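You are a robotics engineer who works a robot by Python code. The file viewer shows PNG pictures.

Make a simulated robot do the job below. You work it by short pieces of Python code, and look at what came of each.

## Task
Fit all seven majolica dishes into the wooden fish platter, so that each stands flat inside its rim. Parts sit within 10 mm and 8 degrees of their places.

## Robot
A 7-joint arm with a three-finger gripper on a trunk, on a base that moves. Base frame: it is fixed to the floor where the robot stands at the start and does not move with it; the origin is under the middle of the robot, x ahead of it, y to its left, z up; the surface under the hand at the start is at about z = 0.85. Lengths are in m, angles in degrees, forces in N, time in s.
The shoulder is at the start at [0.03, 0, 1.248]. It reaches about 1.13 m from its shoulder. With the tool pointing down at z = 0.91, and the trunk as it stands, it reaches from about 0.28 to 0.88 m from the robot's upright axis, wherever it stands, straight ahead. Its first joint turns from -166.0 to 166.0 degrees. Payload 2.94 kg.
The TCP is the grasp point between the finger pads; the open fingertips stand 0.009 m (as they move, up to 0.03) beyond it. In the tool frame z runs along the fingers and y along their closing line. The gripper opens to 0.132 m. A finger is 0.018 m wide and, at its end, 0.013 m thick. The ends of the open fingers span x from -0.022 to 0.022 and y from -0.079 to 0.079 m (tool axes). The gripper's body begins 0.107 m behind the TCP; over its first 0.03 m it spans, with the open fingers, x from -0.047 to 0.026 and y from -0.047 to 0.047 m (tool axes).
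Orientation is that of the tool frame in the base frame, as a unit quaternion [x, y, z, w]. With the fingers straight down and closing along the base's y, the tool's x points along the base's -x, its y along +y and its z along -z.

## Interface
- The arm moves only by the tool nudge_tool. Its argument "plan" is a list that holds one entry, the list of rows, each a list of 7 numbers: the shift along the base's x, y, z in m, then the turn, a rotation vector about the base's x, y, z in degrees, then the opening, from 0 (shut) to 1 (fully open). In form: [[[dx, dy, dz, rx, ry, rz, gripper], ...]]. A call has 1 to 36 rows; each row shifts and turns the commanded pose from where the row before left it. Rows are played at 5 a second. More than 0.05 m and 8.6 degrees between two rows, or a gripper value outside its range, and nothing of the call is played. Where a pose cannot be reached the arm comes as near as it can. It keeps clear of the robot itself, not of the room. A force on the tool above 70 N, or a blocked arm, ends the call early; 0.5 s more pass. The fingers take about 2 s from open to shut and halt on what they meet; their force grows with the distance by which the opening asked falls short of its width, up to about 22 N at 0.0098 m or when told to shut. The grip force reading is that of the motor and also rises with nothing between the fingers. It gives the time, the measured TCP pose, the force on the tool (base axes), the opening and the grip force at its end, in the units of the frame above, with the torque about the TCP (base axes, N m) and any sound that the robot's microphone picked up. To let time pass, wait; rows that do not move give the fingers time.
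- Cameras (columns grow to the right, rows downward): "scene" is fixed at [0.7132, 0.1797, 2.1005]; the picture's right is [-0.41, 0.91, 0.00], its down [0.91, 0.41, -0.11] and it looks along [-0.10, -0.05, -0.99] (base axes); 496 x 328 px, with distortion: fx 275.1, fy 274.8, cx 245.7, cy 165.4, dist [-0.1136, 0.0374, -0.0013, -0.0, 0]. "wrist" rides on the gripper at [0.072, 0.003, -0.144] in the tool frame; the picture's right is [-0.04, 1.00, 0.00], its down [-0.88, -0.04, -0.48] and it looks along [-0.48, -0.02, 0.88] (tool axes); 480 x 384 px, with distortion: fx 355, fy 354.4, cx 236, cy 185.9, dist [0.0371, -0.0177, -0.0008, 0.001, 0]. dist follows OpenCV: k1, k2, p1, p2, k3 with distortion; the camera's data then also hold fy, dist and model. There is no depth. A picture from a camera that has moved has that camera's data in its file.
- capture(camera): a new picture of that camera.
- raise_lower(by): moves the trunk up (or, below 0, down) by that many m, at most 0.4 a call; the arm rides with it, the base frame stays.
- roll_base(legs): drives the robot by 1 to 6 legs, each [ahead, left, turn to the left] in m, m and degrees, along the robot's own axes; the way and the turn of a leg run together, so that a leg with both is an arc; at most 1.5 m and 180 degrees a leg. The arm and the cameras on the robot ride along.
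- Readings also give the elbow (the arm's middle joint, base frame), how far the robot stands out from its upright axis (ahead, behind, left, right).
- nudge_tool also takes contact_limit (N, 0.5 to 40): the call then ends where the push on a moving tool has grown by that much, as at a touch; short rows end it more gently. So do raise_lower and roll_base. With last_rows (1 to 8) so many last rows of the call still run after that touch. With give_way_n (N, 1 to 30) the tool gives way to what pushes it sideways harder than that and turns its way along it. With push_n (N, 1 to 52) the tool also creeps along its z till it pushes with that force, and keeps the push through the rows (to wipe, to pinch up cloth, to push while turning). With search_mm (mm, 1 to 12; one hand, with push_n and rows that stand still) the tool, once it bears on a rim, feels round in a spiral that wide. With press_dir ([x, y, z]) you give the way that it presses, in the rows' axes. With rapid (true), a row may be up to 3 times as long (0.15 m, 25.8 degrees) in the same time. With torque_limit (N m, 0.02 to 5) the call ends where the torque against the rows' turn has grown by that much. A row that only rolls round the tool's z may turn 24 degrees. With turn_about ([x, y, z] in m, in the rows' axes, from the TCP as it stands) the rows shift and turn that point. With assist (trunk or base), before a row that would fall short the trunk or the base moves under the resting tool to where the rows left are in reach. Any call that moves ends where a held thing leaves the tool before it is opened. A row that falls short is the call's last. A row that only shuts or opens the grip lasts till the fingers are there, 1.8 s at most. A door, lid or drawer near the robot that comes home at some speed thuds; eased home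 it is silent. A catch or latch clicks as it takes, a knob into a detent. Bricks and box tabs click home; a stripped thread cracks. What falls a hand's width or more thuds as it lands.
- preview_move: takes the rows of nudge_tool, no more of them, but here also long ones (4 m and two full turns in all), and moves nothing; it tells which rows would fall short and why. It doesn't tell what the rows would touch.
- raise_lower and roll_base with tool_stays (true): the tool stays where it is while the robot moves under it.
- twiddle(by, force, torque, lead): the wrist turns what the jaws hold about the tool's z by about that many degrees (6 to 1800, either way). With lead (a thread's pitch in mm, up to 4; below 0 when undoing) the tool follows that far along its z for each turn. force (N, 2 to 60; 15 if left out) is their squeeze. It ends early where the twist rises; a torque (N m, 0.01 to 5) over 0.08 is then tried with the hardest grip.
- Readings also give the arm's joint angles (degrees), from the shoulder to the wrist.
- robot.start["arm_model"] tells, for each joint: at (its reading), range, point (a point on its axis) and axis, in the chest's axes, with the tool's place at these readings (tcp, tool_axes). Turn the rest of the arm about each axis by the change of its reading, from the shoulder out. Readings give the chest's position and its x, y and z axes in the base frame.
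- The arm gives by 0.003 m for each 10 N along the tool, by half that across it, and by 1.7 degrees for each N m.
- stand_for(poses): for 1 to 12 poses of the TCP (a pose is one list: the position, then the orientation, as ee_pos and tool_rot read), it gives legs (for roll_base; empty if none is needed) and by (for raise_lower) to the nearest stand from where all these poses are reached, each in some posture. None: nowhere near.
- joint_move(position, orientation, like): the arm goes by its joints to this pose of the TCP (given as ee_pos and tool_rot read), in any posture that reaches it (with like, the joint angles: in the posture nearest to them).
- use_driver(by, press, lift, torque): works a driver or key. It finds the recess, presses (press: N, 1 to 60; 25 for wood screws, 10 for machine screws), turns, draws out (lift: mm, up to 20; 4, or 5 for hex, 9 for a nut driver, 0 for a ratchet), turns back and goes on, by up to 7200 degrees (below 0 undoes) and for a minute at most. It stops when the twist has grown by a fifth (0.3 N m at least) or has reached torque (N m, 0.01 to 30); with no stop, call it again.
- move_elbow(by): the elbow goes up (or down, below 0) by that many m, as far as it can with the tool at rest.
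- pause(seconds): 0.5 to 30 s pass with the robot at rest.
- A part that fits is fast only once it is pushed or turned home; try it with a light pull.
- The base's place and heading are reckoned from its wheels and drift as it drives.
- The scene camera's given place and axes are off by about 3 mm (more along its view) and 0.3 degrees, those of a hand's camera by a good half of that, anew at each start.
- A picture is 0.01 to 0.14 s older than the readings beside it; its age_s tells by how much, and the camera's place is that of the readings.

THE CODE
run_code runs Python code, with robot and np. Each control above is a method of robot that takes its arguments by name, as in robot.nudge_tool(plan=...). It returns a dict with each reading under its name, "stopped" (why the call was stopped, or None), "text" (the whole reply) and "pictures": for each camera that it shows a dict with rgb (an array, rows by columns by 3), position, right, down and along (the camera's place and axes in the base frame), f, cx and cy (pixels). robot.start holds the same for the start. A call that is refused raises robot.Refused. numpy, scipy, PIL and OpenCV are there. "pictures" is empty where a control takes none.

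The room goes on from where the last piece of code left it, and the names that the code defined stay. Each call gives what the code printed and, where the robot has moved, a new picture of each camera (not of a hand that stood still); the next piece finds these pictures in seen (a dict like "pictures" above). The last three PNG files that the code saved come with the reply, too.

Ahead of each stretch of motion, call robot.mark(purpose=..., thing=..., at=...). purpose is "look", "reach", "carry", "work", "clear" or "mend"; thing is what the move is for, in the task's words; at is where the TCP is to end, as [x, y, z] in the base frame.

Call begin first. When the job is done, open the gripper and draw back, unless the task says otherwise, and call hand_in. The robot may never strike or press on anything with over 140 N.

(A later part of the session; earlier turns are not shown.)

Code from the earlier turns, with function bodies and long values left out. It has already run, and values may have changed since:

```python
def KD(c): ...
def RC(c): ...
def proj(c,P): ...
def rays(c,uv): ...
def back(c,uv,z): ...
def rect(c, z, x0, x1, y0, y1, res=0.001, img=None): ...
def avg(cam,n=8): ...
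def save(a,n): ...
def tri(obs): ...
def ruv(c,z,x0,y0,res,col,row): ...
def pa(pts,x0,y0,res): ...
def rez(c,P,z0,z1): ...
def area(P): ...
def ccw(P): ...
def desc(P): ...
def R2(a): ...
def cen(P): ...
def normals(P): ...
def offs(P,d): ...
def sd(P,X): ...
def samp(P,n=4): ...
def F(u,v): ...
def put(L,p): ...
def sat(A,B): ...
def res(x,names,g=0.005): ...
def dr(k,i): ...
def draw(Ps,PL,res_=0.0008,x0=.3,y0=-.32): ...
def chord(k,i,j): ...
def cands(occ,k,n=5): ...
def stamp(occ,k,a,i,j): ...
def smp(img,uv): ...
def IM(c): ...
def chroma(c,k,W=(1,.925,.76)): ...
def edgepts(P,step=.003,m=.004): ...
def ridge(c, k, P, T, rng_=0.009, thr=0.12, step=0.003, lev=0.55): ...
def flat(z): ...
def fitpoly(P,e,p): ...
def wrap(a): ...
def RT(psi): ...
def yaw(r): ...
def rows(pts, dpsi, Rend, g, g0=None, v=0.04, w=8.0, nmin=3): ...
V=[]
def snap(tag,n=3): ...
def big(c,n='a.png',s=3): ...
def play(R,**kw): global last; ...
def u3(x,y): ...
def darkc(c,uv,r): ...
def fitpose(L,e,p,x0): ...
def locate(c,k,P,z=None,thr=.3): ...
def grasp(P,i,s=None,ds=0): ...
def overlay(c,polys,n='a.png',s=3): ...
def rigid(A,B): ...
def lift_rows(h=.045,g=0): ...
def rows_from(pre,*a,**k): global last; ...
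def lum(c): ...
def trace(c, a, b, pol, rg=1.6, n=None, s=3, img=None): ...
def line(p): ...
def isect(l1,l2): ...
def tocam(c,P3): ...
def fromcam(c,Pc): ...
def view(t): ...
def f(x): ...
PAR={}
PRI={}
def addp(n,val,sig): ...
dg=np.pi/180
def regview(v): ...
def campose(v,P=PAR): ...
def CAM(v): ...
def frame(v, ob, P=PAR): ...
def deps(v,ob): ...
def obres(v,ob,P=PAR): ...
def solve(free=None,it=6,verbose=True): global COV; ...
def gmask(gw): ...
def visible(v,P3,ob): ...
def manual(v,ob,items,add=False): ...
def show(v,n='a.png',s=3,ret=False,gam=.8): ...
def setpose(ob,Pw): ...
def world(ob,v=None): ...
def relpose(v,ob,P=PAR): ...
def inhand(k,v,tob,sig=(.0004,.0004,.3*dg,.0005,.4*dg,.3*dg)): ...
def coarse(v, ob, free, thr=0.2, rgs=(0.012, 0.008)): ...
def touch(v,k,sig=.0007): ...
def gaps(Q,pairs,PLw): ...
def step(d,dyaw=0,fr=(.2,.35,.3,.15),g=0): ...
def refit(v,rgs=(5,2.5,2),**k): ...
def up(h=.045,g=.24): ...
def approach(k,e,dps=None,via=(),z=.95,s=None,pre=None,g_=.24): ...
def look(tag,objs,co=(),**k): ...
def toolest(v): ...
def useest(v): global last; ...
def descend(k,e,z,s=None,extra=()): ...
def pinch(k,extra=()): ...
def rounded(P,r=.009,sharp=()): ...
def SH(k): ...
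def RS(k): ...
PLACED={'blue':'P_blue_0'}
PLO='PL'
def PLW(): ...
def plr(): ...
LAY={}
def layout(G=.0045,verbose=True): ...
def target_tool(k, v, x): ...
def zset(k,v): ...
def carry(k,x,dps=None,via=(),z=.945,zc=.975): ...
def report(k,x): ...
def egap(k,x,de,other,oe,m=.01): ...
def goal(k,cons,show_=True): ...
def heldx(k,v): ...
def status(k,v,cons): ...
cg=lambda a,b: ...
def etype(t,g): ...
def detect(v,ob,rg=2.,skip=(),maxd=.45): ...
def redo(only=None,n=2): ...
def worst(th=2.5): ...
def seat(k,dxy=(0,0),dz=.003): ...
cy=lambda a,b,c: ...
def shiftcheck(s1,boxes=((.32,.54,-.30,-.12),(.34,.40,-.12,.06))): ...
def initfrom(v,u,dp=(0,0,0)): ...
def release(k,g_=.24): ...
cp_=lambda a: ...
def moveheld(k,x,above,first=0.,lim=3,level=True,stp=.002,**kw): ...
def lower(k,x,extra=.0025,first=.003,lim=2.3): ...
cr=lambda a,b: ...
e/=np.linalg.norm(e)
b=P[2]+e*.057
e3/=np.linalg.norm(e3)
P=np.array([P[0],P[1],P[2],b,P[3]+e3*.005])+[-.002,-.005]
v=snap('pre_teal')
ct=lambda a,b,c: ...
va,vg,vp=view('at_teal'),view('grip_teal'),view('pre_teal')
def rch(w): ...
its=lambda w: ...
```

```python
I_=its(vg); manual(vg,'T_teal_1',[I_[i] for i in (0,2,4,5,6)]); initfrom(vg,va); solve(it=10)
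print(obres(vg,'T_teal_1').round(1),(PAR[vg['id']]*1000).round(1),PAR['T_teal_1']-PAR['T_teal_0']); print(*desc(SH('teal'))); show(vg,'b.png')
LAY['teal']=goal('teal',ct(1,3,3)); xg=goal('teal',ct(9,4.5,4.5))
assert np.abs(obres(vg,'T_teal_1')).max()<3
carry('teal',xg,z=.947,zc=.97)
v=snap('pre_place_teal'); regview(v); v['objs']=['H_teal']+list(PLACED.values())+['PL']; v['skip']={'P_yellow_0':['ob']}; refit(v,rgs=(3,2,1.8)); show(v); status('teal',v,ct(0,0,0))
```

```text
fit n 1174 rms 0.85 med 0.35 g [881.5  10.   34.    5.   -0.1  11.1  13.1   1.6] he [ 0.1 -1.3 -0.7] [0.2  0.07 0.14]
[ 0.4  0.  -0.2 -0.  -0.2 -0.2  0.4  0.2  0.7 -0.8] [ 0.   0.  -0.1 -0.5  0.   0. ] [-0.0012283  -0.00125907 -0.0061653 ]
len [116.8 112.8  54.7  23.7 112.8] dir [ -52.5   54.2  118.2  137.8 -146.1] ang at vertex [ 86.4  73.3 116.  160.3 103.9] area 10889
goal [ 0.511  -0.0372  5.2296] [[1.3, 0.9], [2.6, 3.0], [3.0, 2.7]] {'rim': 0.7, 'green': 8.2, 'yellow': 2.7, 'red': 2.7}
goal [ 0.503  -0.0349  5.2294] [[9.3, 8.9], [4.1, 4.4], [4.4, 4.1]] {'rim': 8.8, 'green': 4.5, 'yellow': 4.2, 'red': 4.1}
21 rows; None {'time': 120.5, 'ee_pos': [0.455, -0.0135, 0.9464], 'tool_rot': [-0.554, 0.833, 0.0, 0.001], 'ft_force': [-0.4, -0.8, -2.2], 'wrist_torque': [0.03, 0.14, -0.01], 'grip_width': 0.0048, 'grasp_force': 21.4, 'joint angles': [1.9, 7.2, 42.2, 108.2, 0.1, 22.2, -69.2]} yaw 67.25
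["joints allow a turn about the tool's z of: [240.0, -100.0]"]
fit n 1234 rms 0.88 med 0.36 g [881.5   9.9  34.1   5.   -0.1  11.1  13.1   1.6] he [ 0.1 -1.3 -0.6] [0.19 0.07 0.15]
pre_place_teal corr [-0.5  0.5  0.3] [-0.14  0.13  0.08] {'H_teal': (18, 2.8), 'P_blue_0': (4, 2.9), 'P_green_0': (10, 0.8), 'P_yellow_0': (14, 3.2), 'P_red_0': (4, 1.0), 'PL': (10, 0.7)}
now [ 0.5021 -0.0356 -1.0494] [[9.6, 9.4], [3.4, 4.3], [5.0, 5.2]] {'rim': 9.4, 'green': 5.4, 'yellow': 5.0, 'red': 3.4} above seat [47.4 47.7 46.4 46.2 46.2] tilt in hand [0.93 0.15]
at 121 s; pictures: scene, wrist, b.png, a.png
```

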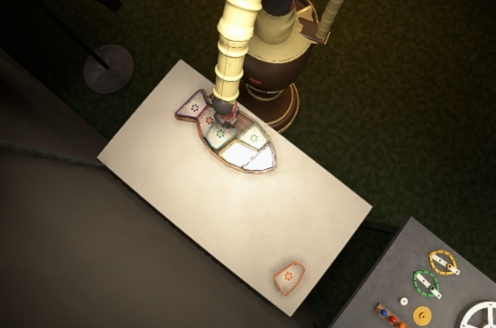

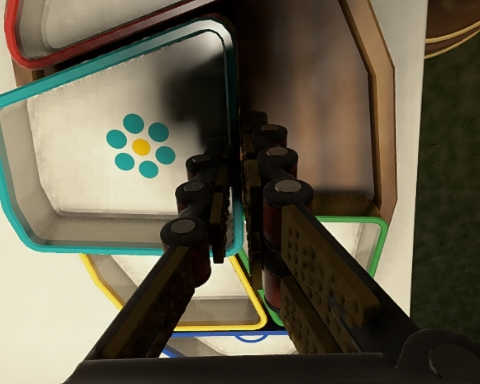

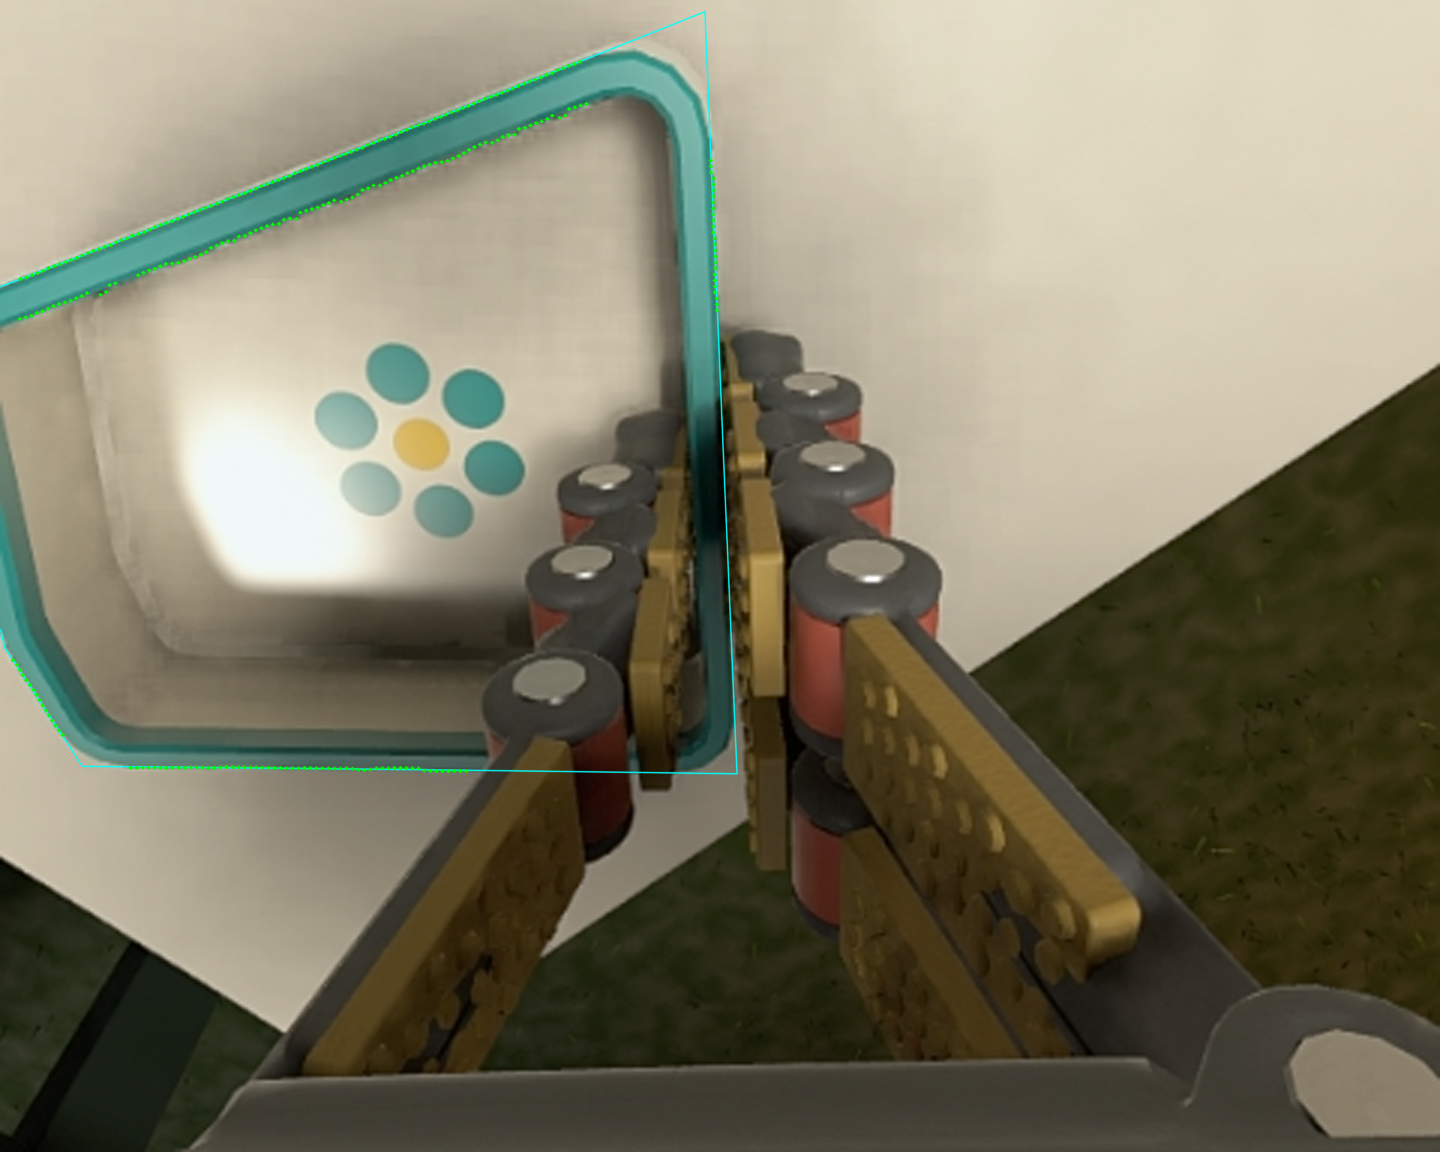

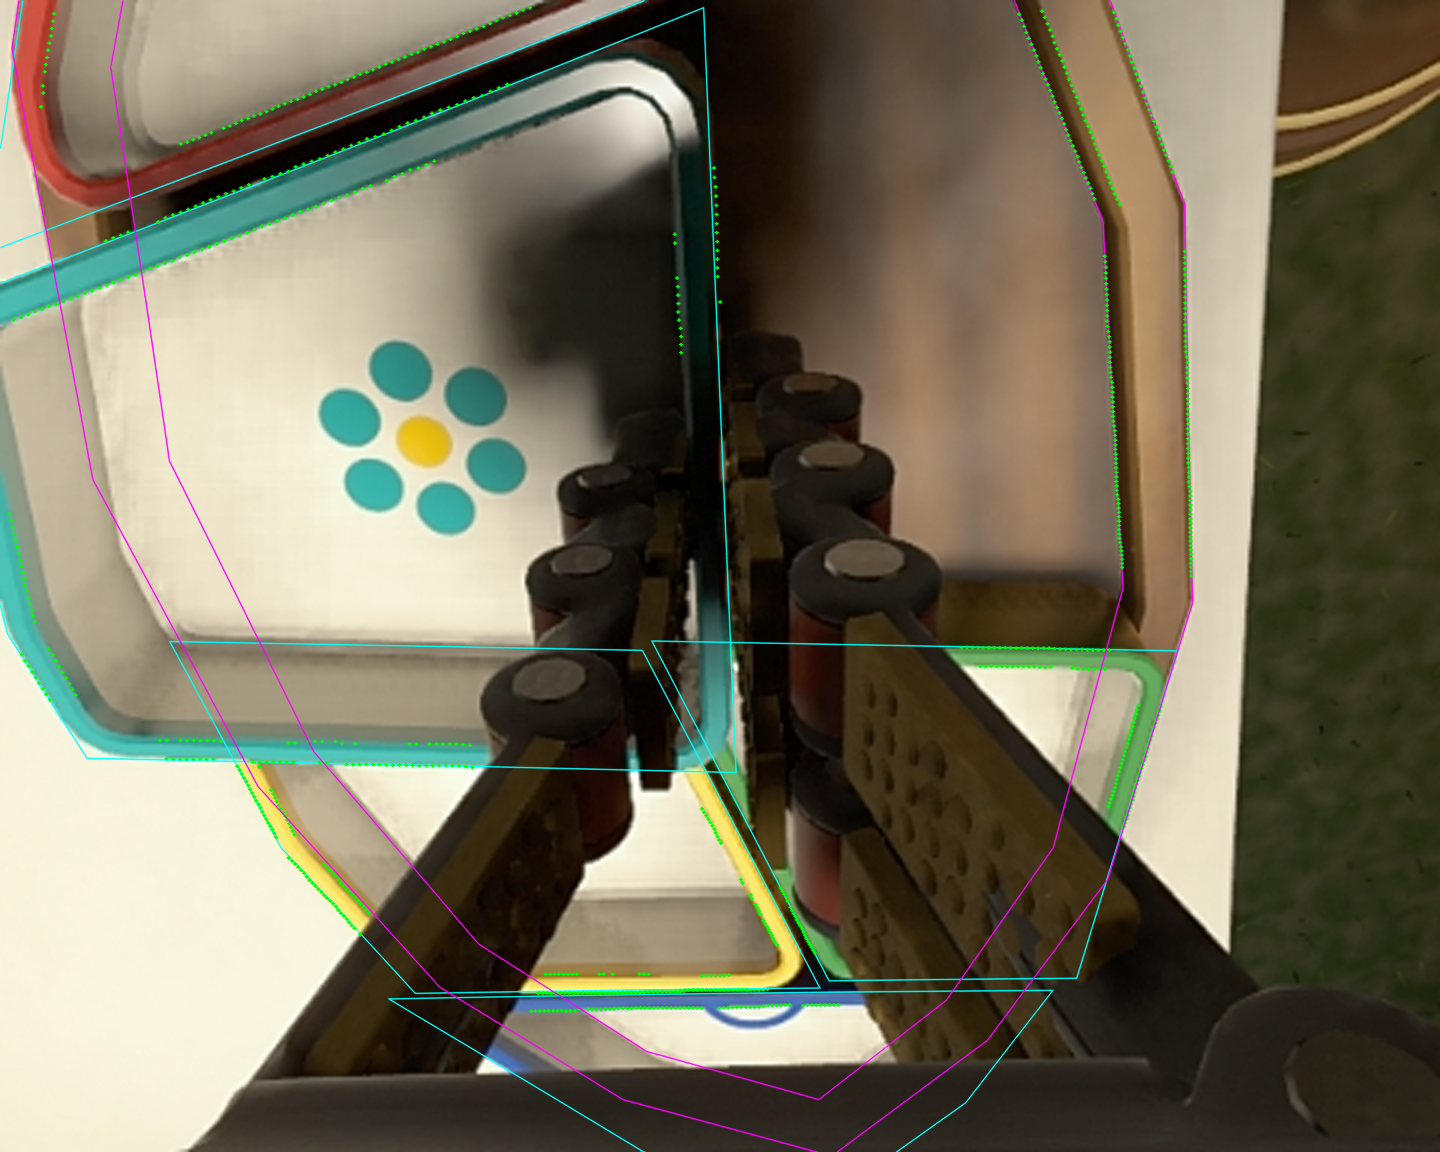

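```python
def look2(k,tag,rgs=(3,2,1.8),skip=None,init=None):
    u=V[-1]; v=snap(tag); regview(v); v['objs']=['H_'+k]+list(PLACED.values())+[PLO]; v['skip']=skip or {'P_yellow_0':['ob']}
    if init is not None: initfrom(v,u,init)
    refit(v,rgs=rgs); show(v); return v
moveheld('teal',goal('teal',ct(7,4,4)),.004,first=.006)
v=look2('teal','low_teal'); status('teal',v,ct(0,0,0)); goal('teal',ct(.6,2.7,2.7))
```

```text
goal [ 0.5049 -0.0358  5.2281] [[7.2, 6.8], [3.8, 4.3], [4.2, 3.9]] {'rim': 6.7, 'green': 5.7, 'yellow': 3.9, 'red': 3.8}
move [  2.8   0.1 -43.6] [-0.12 -0.63 -0.32]
10 rows; None {'time': 123.0, 'ee_pos': [0.4573, -0.0129, 0.904], 'tool_rot': [-0.55, 0.835, -0.006, 0.003], 'ft_force': [-1.1, -0.8, -2.4], 'wrist_torque': [0.04, 0.13, 0.01], 'grip_width': 0.0048, 'grasp_force': 20.9, 'joint angles': [1.7, 11.6, 44.9, 105.7, -0.7, 16.9, -67.7]} yaw 66.75
["joints allow a turn about the tool's z of: [240.0, -100.0]"]
fit n 1284 rms 0.87 med 0.35 g [881.5   9.9  34.1   5.   -0.1  11.1  13.1   1.6] he [-0.  -1.3 -0.6] [0.18 0.06 0.14]
low_teal corr [ 0.6  0.2 -0.6] [ 0.02  0.03 -0.09] {'H_teal': (18, 1.8), 'P_green_0': (12, 1.0), 'P_yellow_0': (10, 0.7), 'P_red_0': (2, 0.2), 'PL': (8, 0.5)}
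now [ 0.5052 -0.0362 -1.0614] [[6.8, 6.3], [3.9, 3.9], [4.7, 4.0]] {'rim': 6.2, 'green': 6.1, 'yellow': 4.1, 'red': 3.9} above seat [4.3 4.3 4.  3.9 3.9] tilt in hand [1.06 0.15]
goal [ 0.5113 -0.0377  5.2276] [[0.7, 0.3], [2.8, 3.2], [3.1, 2.9]] {'rim': 0.3, 'green': 8.9, 'yellow': 2.9, 'red': 2.8}
at 123 s; pictures: scene, wrist, a.png
```

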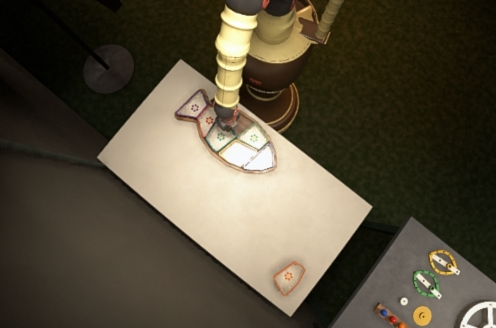

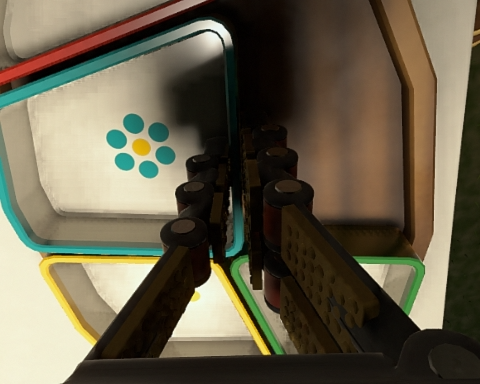

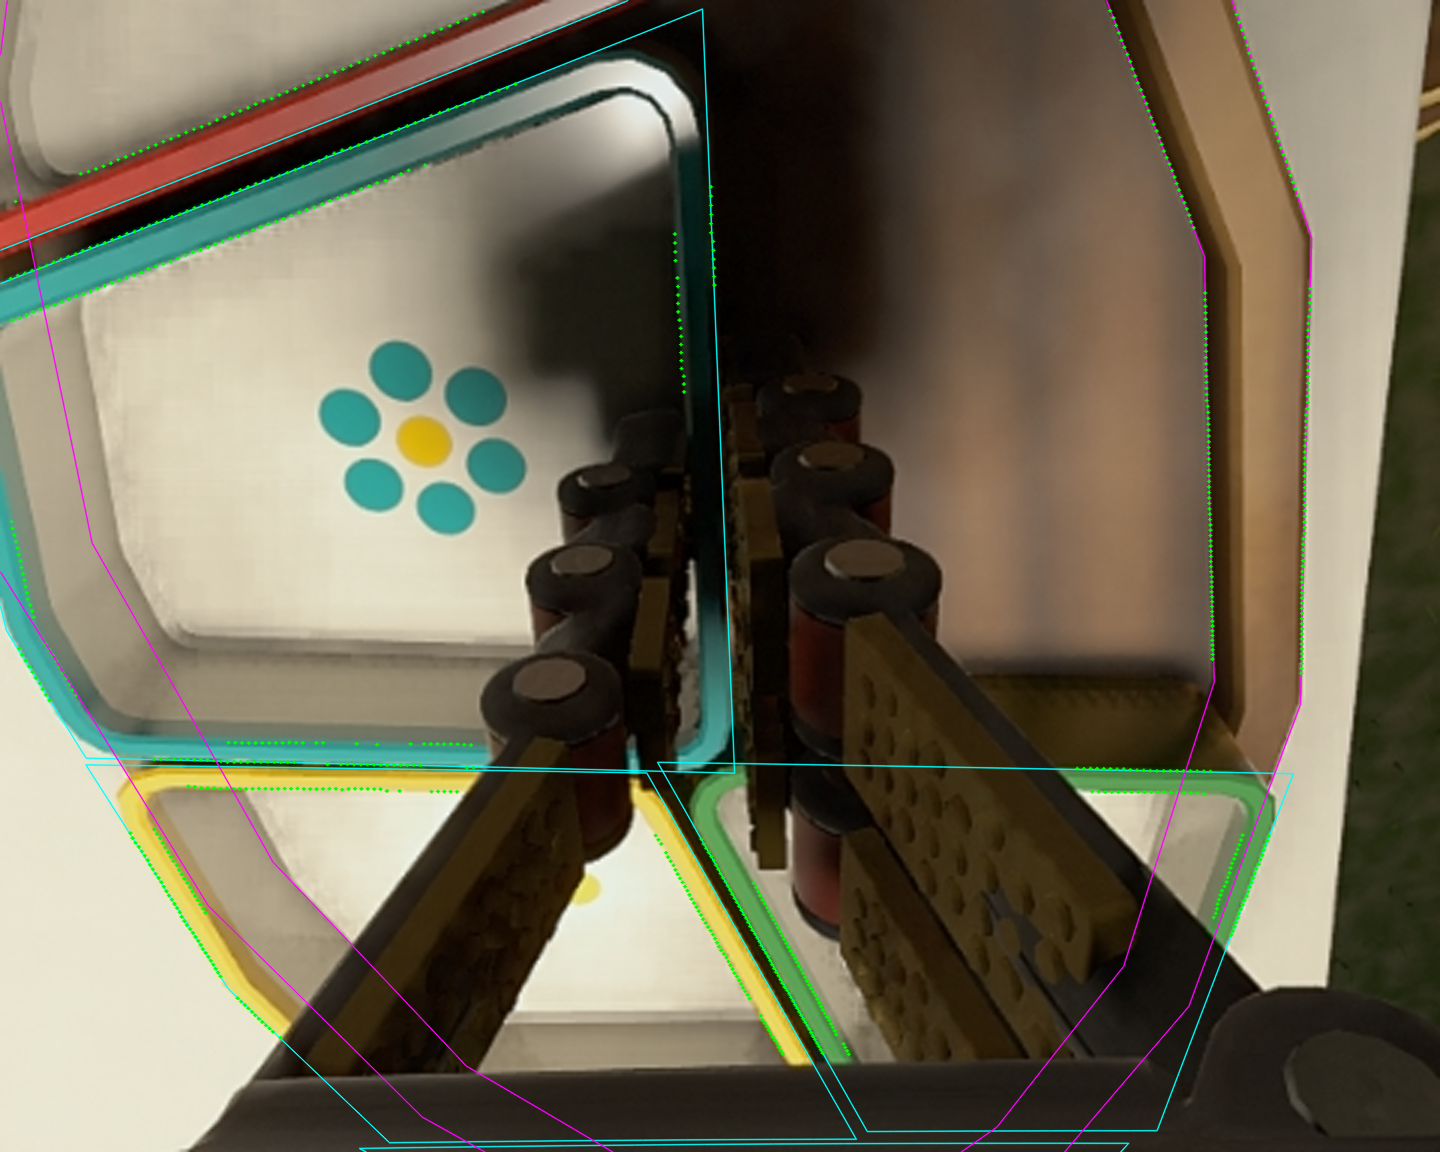

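```python
moveheld('teal',goal('teal',ct(.4,2.8,2.6)),.0018,level=False)
v=look2('teal','slide_teal',skip={'P_yellow_0':['ob'],'H_teal':[(4,'ot')]}); status('teal',v,ct(0,0,0))
co=lambda a,b,c,d:[(1,'PL',10,a),(2,'PL',11,a),(3,'red',1,b),(4,'teal',0,c),(0,'green',0,d)]
LAY['teal']=heldx('teal',v); goal('orange',co(2,3,3,3))
```

```text
goal [ 0.5116 -0.0377  5.2275] [[0.5, 0.1], [2.8, 3.3], [2.9, 2.7]] {'rim': 0.1, 'green': 9.0, 'yellow': 2.8, 'red': 2.8}
move [ 6.3 -1.8 -2.3] [-0.   -0.    0.33]
4 rows; None {'time': 124.1, 'ee_pos': [0.4639, -0.0147, 0.9002], 'tool_rot': [-0.553, 0.833, -0.003, 0.006], 'ft_force': [0.3, -0.2, -1.9], 'wrist_torque': [0.06, 0.11, -0.01], 'grip_width': 0.0048, 'grasp_force': 21.3, 'joint angles': [2.0, 12.4, 44.9, 104.8, 0.2, 16.9, -69.4]} yaw 67.16
["joints allow a turn about the tool's z of: [240.0, -100.0]"]
fit n 1332 rms 0.87 med 0.35 g [881.5   9.9  34.1   5.   -0.1  11.1  13.1   1.6] he [-0.  -1.3 -0.6] [0.18 0.06 0.14]
slide_teal corr [-0.3  0.2 -0.2] [-0.07  0.03  0.02] {'H_teal': (16, 1.4), 'P_green_0': (12, 0.7), 'P_yellow_0': (10, 3.4), 'P_red_0': (2, 0.5), 'PL': (8, 0.6)}
now [ 0.5106 -0.0366 -1.0531] [[1.9, 1.7], [3.7, 4.5], [2.2, 2.4]] {'rim': 1.6, 'green': 7.7, 'yellow': 2.2, 'red': 3.8} above seat [1.7 1.2 0.9 1.1 1.2] tilt in hand [1.12 0.16]
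goal [ 0.4163 -0.0026  1.734 ] [[0.7, 0.1], [0.4, 0.4], [1.1, 2.4], [0.3, 0.8], [0.7, 0.8]] {'rim': -0.0, 'green': 0.6, 'yellow': 17.9, 'red': 1.3}
at 124 s; pictures: scene, wrist, a.png
```

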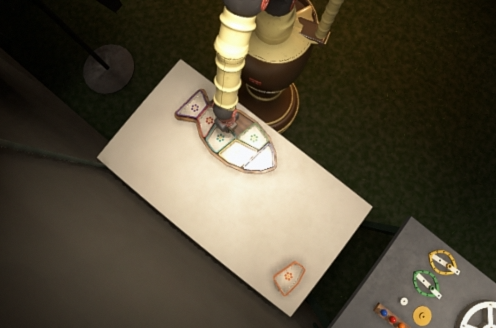

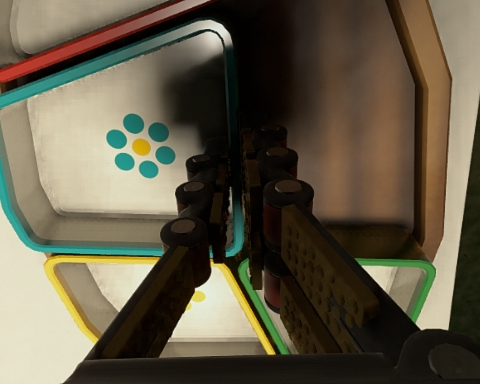

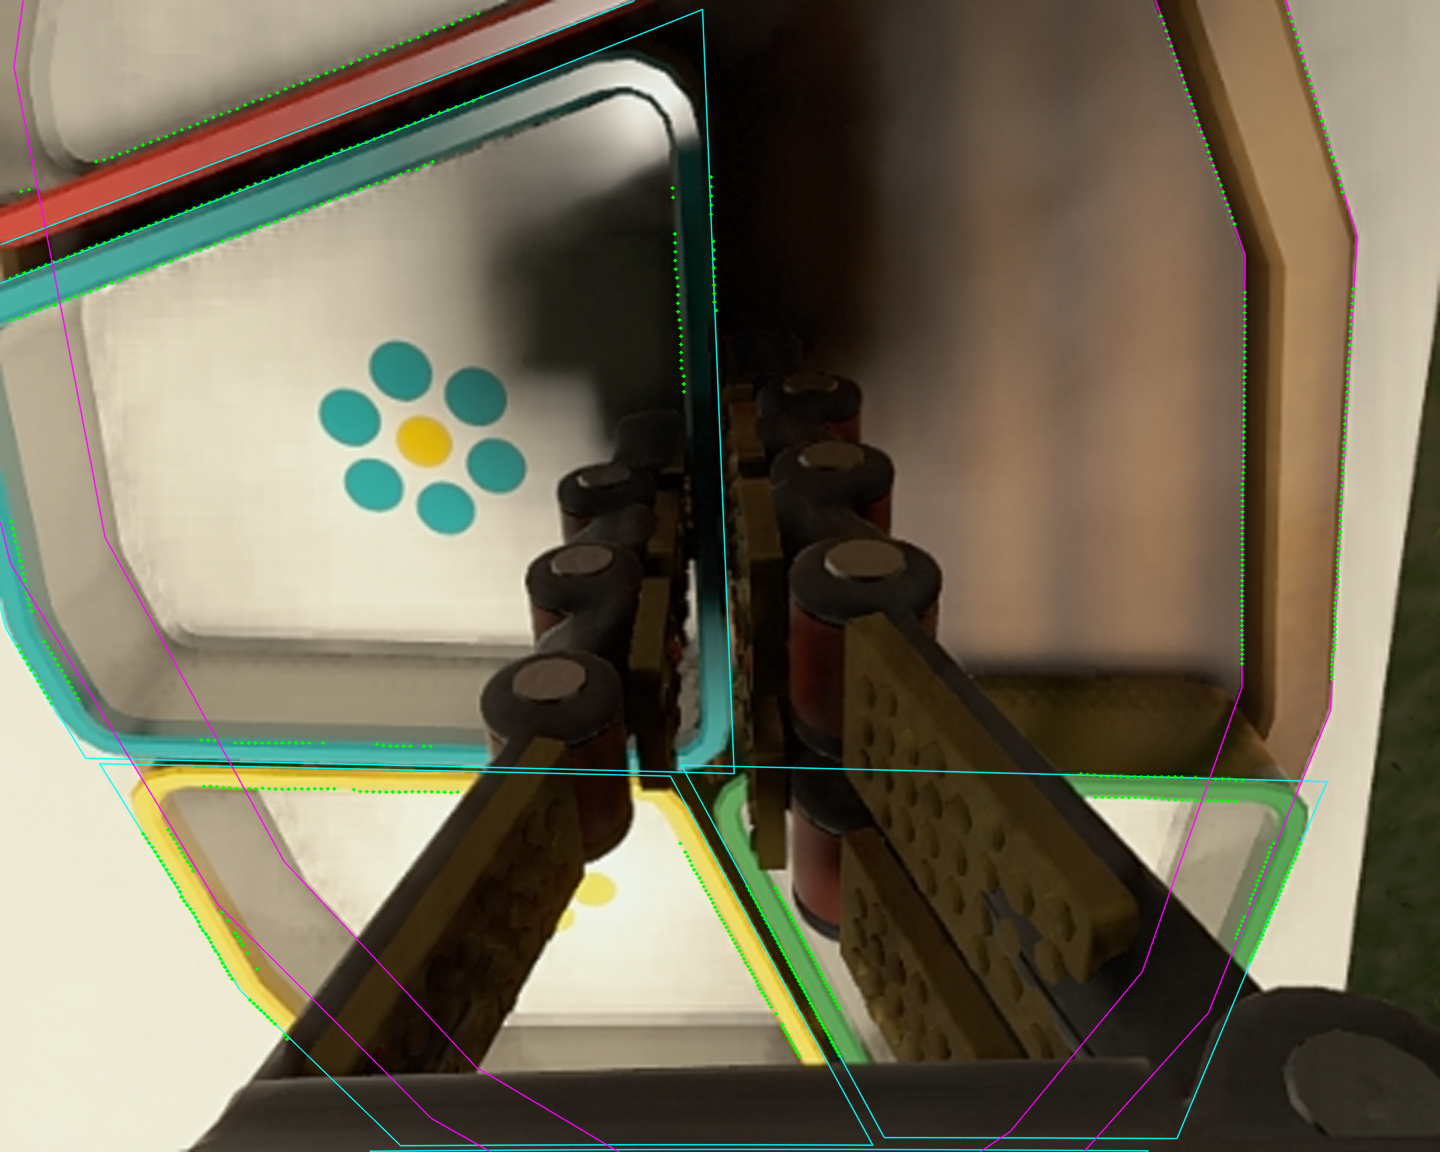

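```python
play([[.00105,-.0005,0,0,0,0,0]]*2+[[0,0,-.0008,0,0,0,0]]*4,contact_limit=2.3)
v=look2('teal','set_teal',skip={'P_yellow_0':['ob'],'H_teal':[(4,'ot')]},init=np.array([.0018,-.0008,-.001])); status('teal',v,ct(0,0,0))
LAY['teal']=heldx('teal',v); goal('orange',co(2,3,3,3))
```

```text
6 rows; stopped in row 6: the force on the tool changed by as much as was asked; the commanded pose now lies on the row's line, as far along as the tool got {'time': 125.8, 'ee_pos': [0.4652, -0.014, 0.9003], 'tool_rot': [-0.554, 0.833, -0.004, 0.006], 'ft_force': [-3.3, 1.1, -1.0], 'wrist_torque': [0.05, 0.05, 0.07], 'grip_width': 0.0048, 'grasp_force': 21.3, 'joint angles': [2.2, 12.7, 44.9, 104.5, 0.2, 16.8, -69.6]} yaw 67.25
["joints allow a turn about the tool's z of: [240.0, -100.0]", "stopped in row 6: the force on the tool changed by as much as was asked; the commanded pose now lies on the row's line, as far along as the tool got"]
fit n 1378 rms 0.87 med 0.35 g [881.6   9.9  34.1   5.   -0.1  11.1  13.1   1.6] he [-0.1 -1.3 -0.6] [0.17 0.05 0.13]
set_teal corr [-0.2 -0.4 -1. ] [-0.11  0.06 -0.04] {'H_teal': (16, 2.1), 'P_green_0': (12, 1.3), 'P_yellow_0': (8, 3.5), 'P_red_0': (2, 0.5), 'PL': (8, 0.3)}
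now [ 0.5125 -0.0377 -1.0524] [[-0.3, -0.5], [2.9, 3.7], [2.3, 2.7]] {'rim': -0.5, 'green': 9.4, 'yellow': 2.4, 'red': 2.9} above seat [ 0.4  0.1 -0.1  0.   0.1] tilt in hand [1.08 0.2 ]
goal [ 0.417  -0.003   1.7349] [[1.5, 0.8], [1.1, 1.1], [0.7, 2.0], [1.7, 2.2], [0.7, 0.9]] {'rim': 0.8, 'green': 0.7, 'yellow': 17.3, 'red': 0.9}
at 126 s; pictures: scene, wrist, a.png
```

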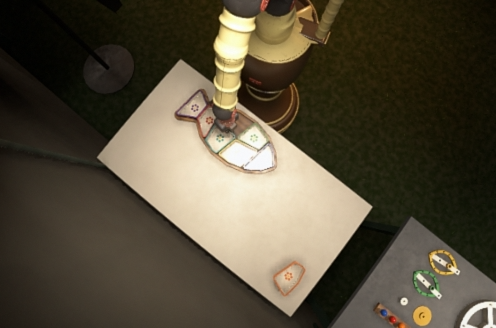

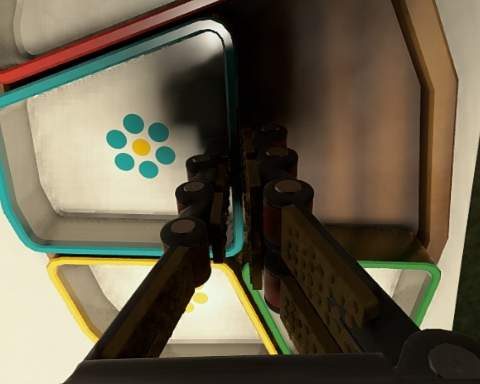

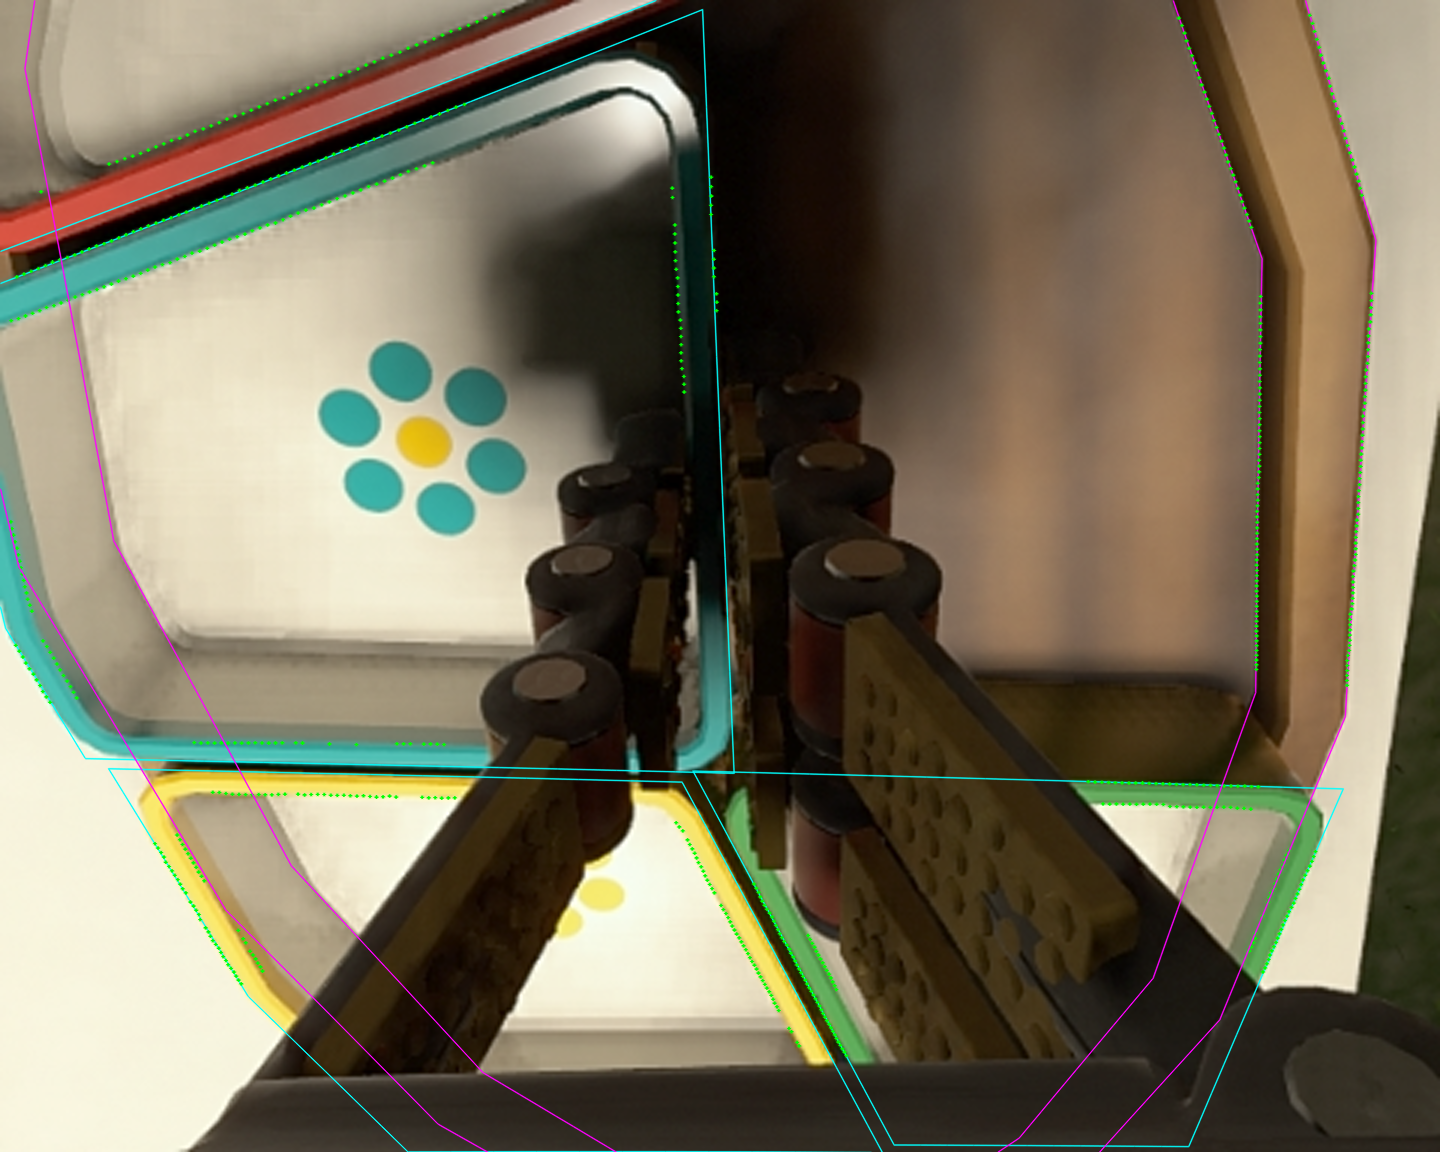

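```python
touch(v,'teal')
v=release('teal'); show(v,'b.png'); goal('orange',co(2,3,3,3))
play(step([0,0,.075],0,fr=(.08,.17,.25,.25,.17,.08),g=.24))
v=snap('above_teal'); regview(v); v['objs']=list(PLACED.values())+['PL']; v['skip']={'P_yellow_0':['ob']}; refit(v,rgs=(3,2,1.8)); show(v); LAY['orange']=goal('orange',co(2,3,3,3))
g,ps=grasp(world('T_orange_0')[:,:2],1); gd,pd=grasp(put(SH('orange'),LAY['orange']),1); print(g,ps,gd,pd)
print(robot.stand_for(poses=[[*g,.89,*RT(ps).as_quat()],[*g,.97,*RT(ps).as_quat()],[*gd,.9,*RT(pd).as_quat()]])['text'])
s1=avg('scene',3); save(rect(s1,.847,-.3,1.2,-.6,1.3,.0015),'c.png'); shiftcheck(s1,boxes=((.32,.36,-.25,-.16),))
```

```text
1 rows; None {'time': 126.8, 'ee_pos': [0.4665, -0.0161, 0.899], 'tool_rot': [-0.554, 0.833, -0.005, 0.005], 'ft_force': [-0.1, 0.6, 0.0], 'wrist_torque': [0.0, -0.01, 0.02], 'grip_width': 0.0318, 'grasp_force': 0.0, 'joint angles': [2.2, 12.8, 44.8, 104.3, 0.0, 16.9, -69.4]} yaw 67.25
['mean force: [-0.83, 0.67, -0.04]', "joints allow a turn about the tool's z of: [240.0, -100.0]"]
fit n 1427 rms 0.87 med 0.35 g [881.6   9.9  34.1   5.   -0.1  11.1  13.1   1.6] he [-0.1 -1.2 -0.6] [0.16 0.05 0.13]
rel_teal corr [-0.2  0.6  0.3] [-0.    0.12 -0.03] {'P_green_0': (12, 1.0), 'P_yellow_0': (10, 2.8), 'P_red_0': (2, 0.6), 'P_teal_0': (16, 1.8), 'PL': (8, 0.4)}
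teal [ 0.5123 -0.0376 -1.0528] {'rim': -0.2, 'green': 9.3, 'yellow': 2.5, 'red': 3.2}
goal [ 0.417  -0.0031  1.7348] [[1.5, 0.8], [1.1, 1.1], [0.7, 2.0], [1.7, 2.2], [0.7, 1.0]] {'rim': 0.7, 'green': 0.7, 'yellow': 17.3, 'red': 1.0, 'teal': 1.7}
6 rows; None {'time': 128.5, 'ee_pos': [0.4664, -0.0146, 0.9748], 'tool_rot': [-0.554, 0.833, -0.005, 0.005], 'ft_force': [-1.1, -0.4, -1.1], 'wrist_torque': [0.0, 0.0, 0.02], 'grip_width': 0.0318, 'grasp_force': 0.2, 'joint angles': [2.1, 5.1, 40.4, 108.4, 0.0, 25.0, -69.4]} yaw 67.25
["joints allow a turn about the tool's z of: [240.0, -100.0]"]
fit n 1493 rms 0.89 med 0.35 g [881.7   9.9  34.1   5.   -0.1  11.1  13.1   1.6] he [-0.1 -1.3 -0.6] [0.18 0.06 0.12]
above_teal corr [-0.6 -0.5 -1. ] [ 0.05  0.08 -0.07] {'P_blue_0': (12, 3.5), 'P_green_0': (12, 2.1), 'P_yellow_0': (12, 2.1), 'P_red_0': (2, 0.8), 'P_teal_0': (18, 3.3), 'PL': (10, 0.7)}
goal [ 0.417  -0.003   1.7342] [[1.5, 0.8], [1.1, 1.0], [0.8, 2.1], [1.7, 2.2], [0.8, 1.0]] {'rim': 0.7, 'green': 0.8, 'yellow': 17.4, 'red': 1.0, 'teal': 1.7}
[0.98597084 0.53396038] -22.047133844535352 [0.37755855 0.02011187] 77.31446507983054
legs: [[0.3, 0.375, 0.0]]
by: 0.1
platter shift y,x mm [-9.65 -7.44] deg -25.64
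at 128 s; pictures: scene, wrist, b.png, a.png, c.png
```

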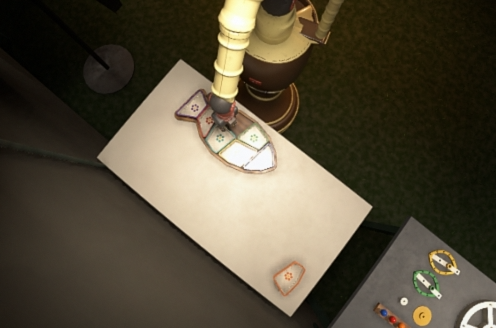

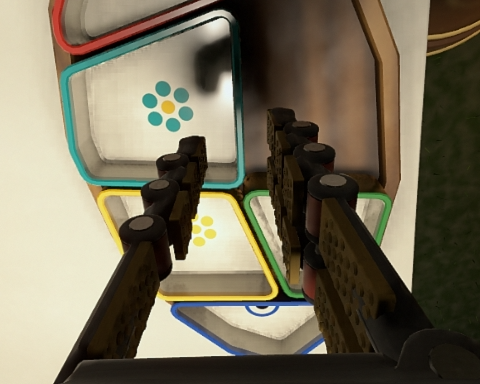

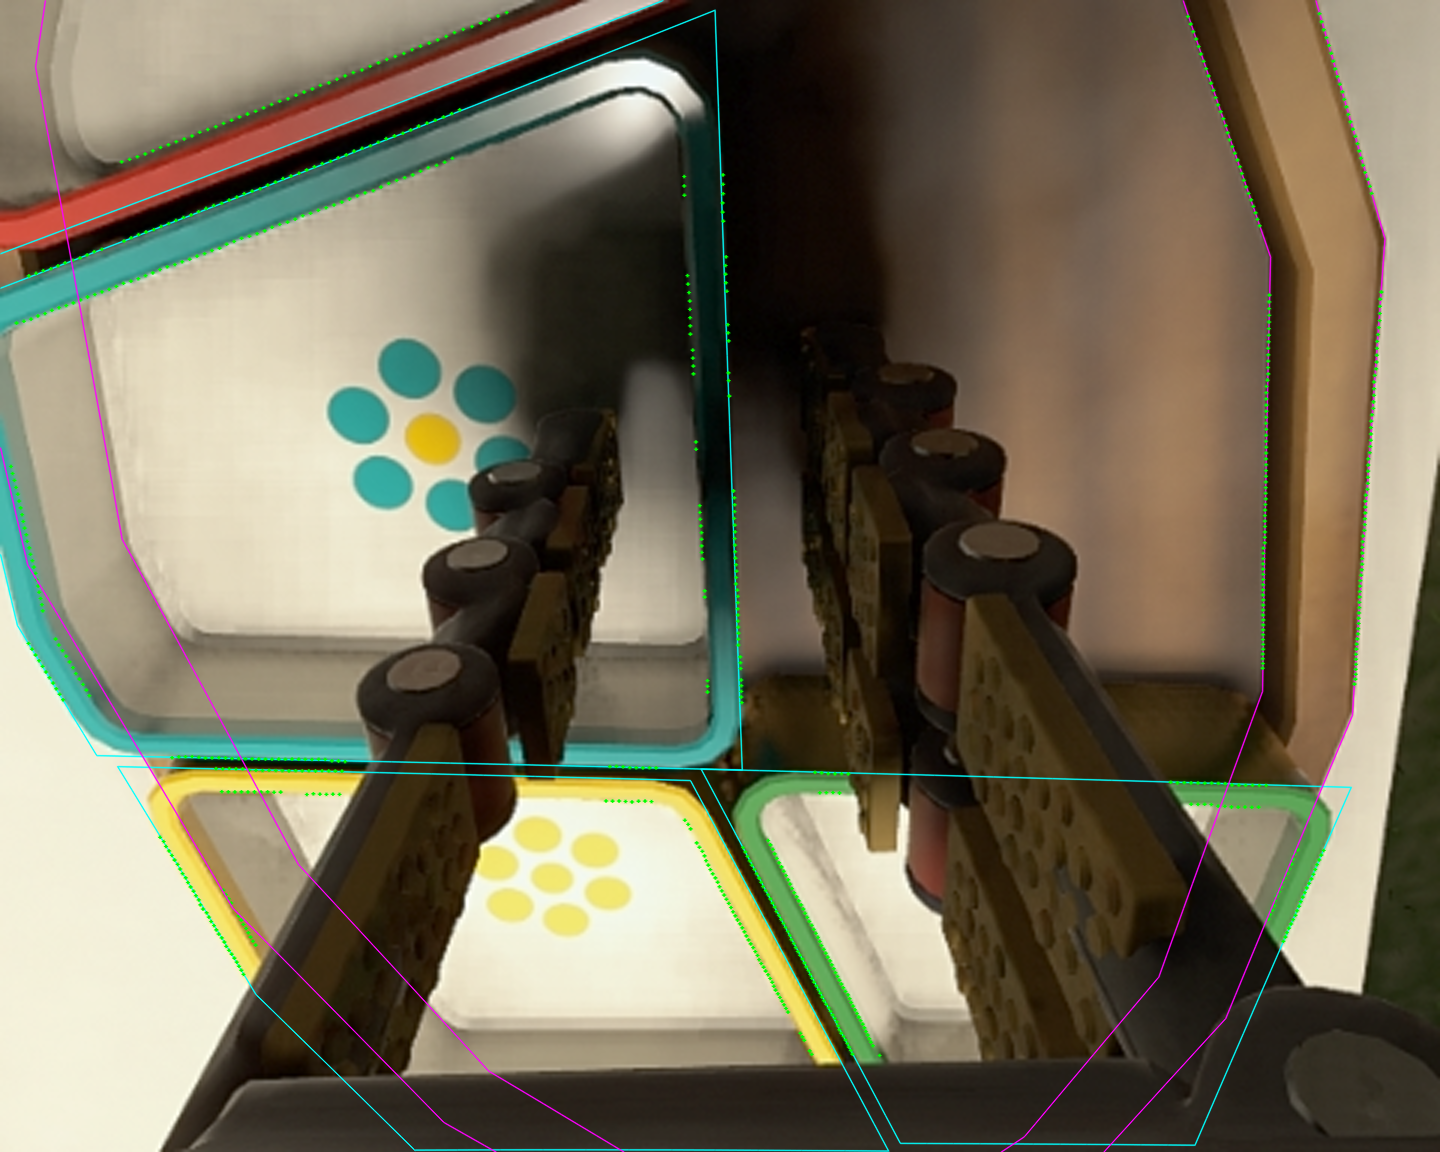

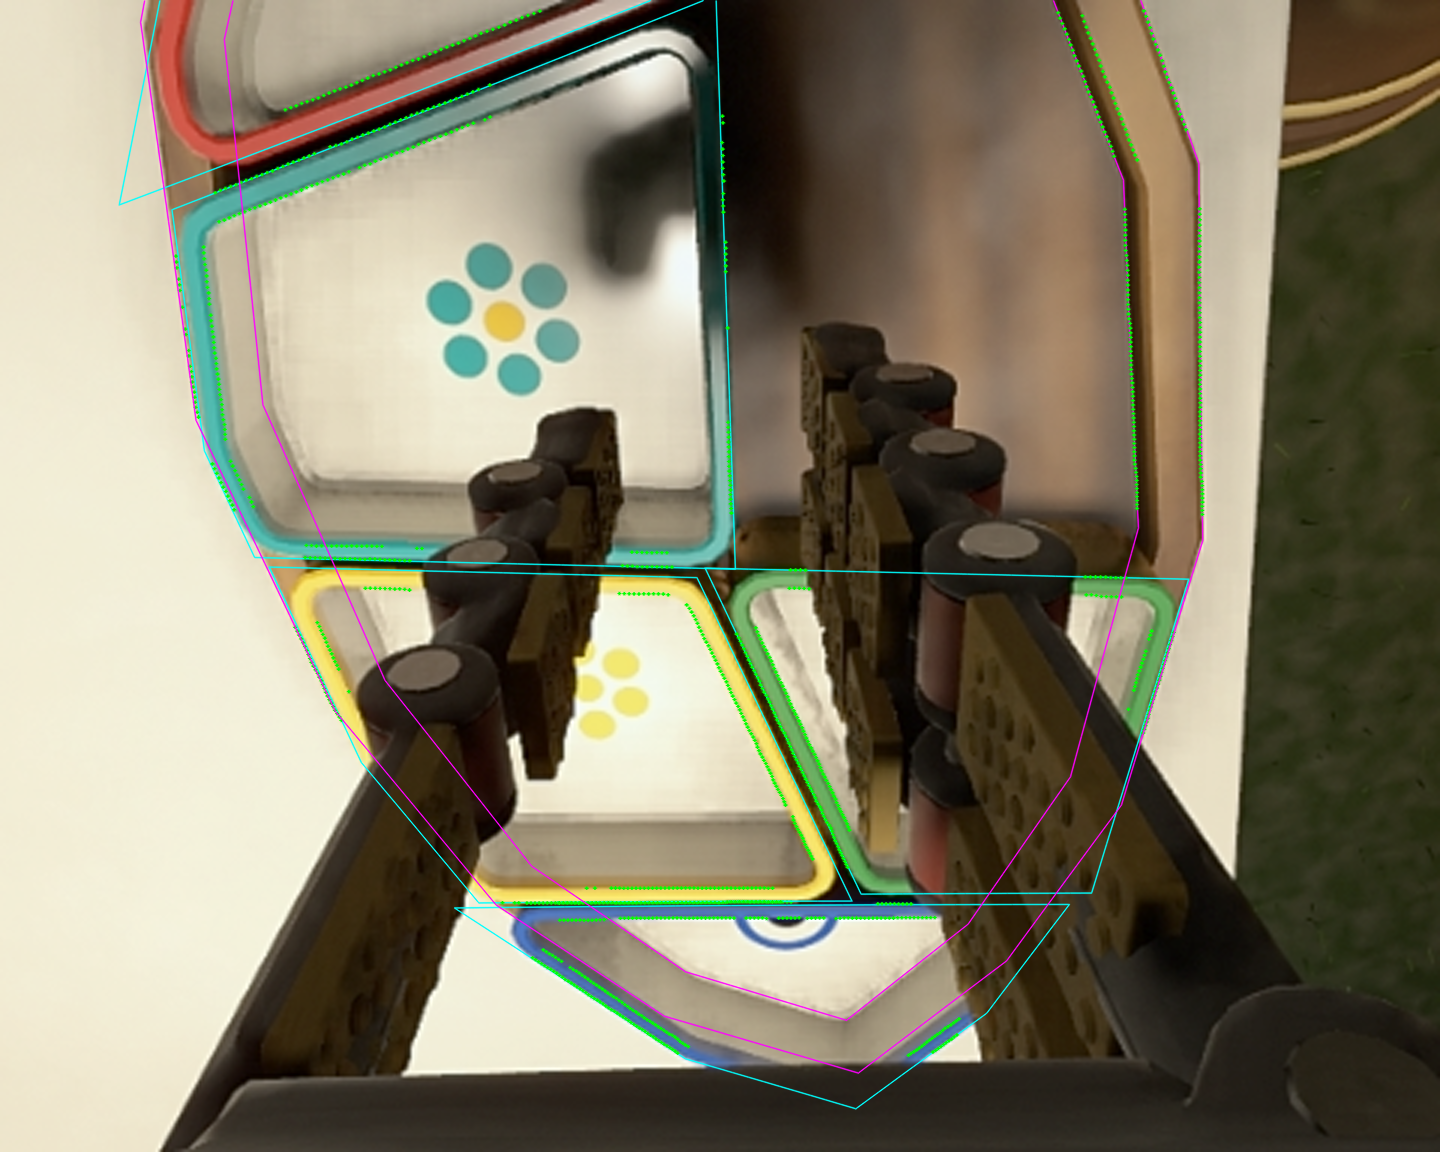

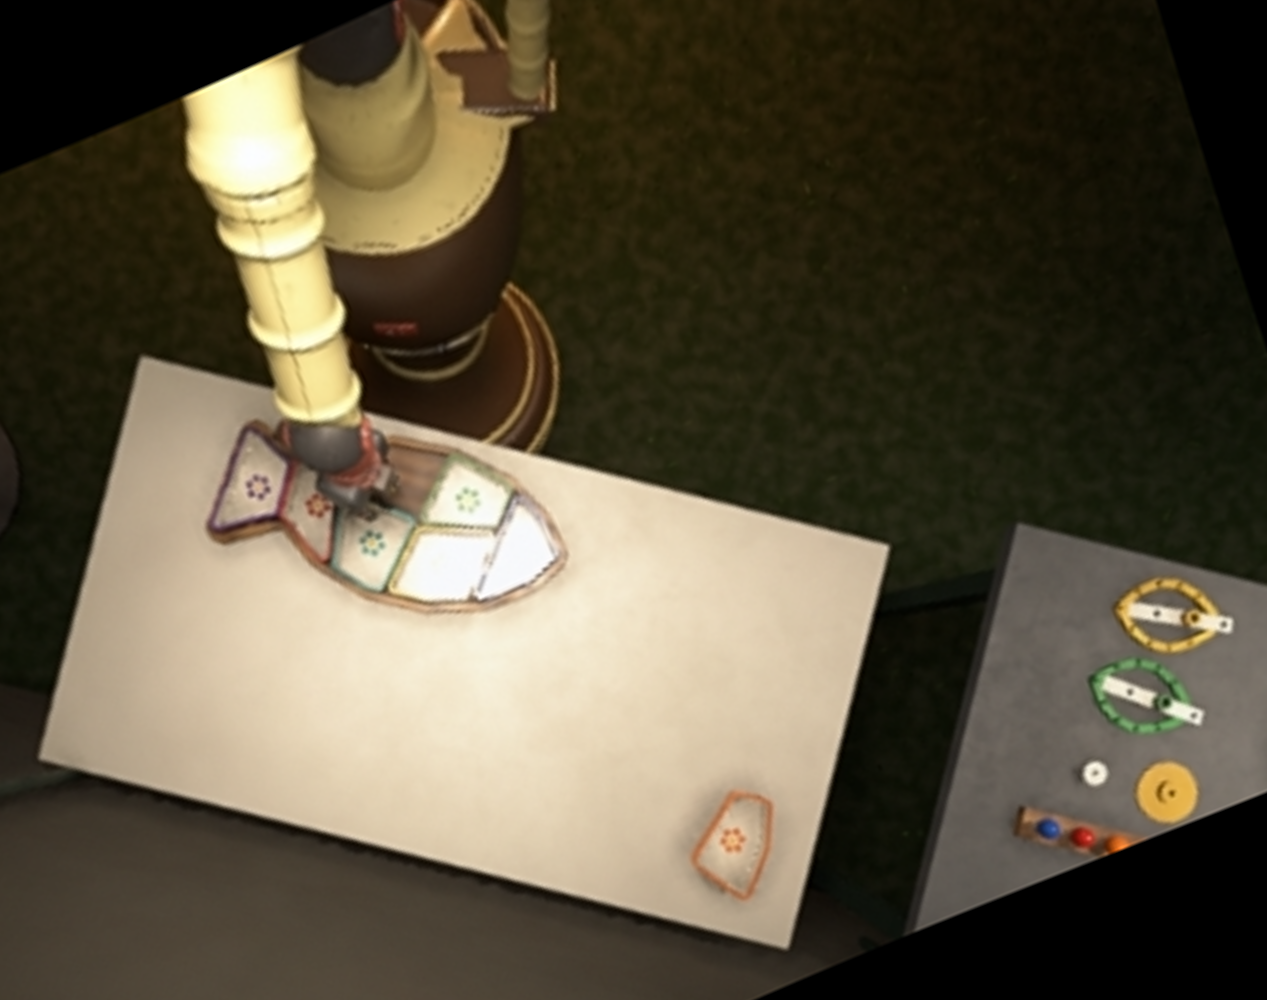

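```python
robot.mark(purpose='reach',thing='orange majolica dish',at=[float(g[0]),float(g[1]),.893])
last=robot.roll_base(legs=[[.152,.60,0]]); print(last['text'])
addp('base1',np.zeros(3),[.03,.03,3*dg]); BASE='base1'
print(robot.preview_move(plan=[rows([[*g,.975]],wrap(ps-yaw(last)),RT(ps),.24)+[[0,0,-.085,0,0,0,.24]]])['text'])
```

```text
time: 132.0
ee_pos: [0.613, 0.5866, 0.9746]
tool_rot: [-0.553, 0.833, -0.004, 0.006]
ft_force: [0.4, -0.7, 0.8]
wrist_torque: [0.03, 0.03, 0.01]
grip_width: 0.0318
grasp_force: 0.1
joint angles: [2.3, 5.1, 40.4, 108.4, 0.0, 25.1, -69.5]
elbow: [0.3849, 0.5938, 1.5981]
trunk travel left (down, up): [-0.311, 0.229]
robot x, y, heading: [0.15, 0.6026, -0.0]
stands out: [0.517, 0.27, 0.274, 0.27]
chest position: [0.1529, 0.6033, 1.2463]
chest axes: [[1.0, 0.0002, -0.0038], [-0.0002, 1.0, 0.0001], [0.0038, -0.0001, 1.0]]
every row is in reach
at 132 s; pictures: scene, wrist
```

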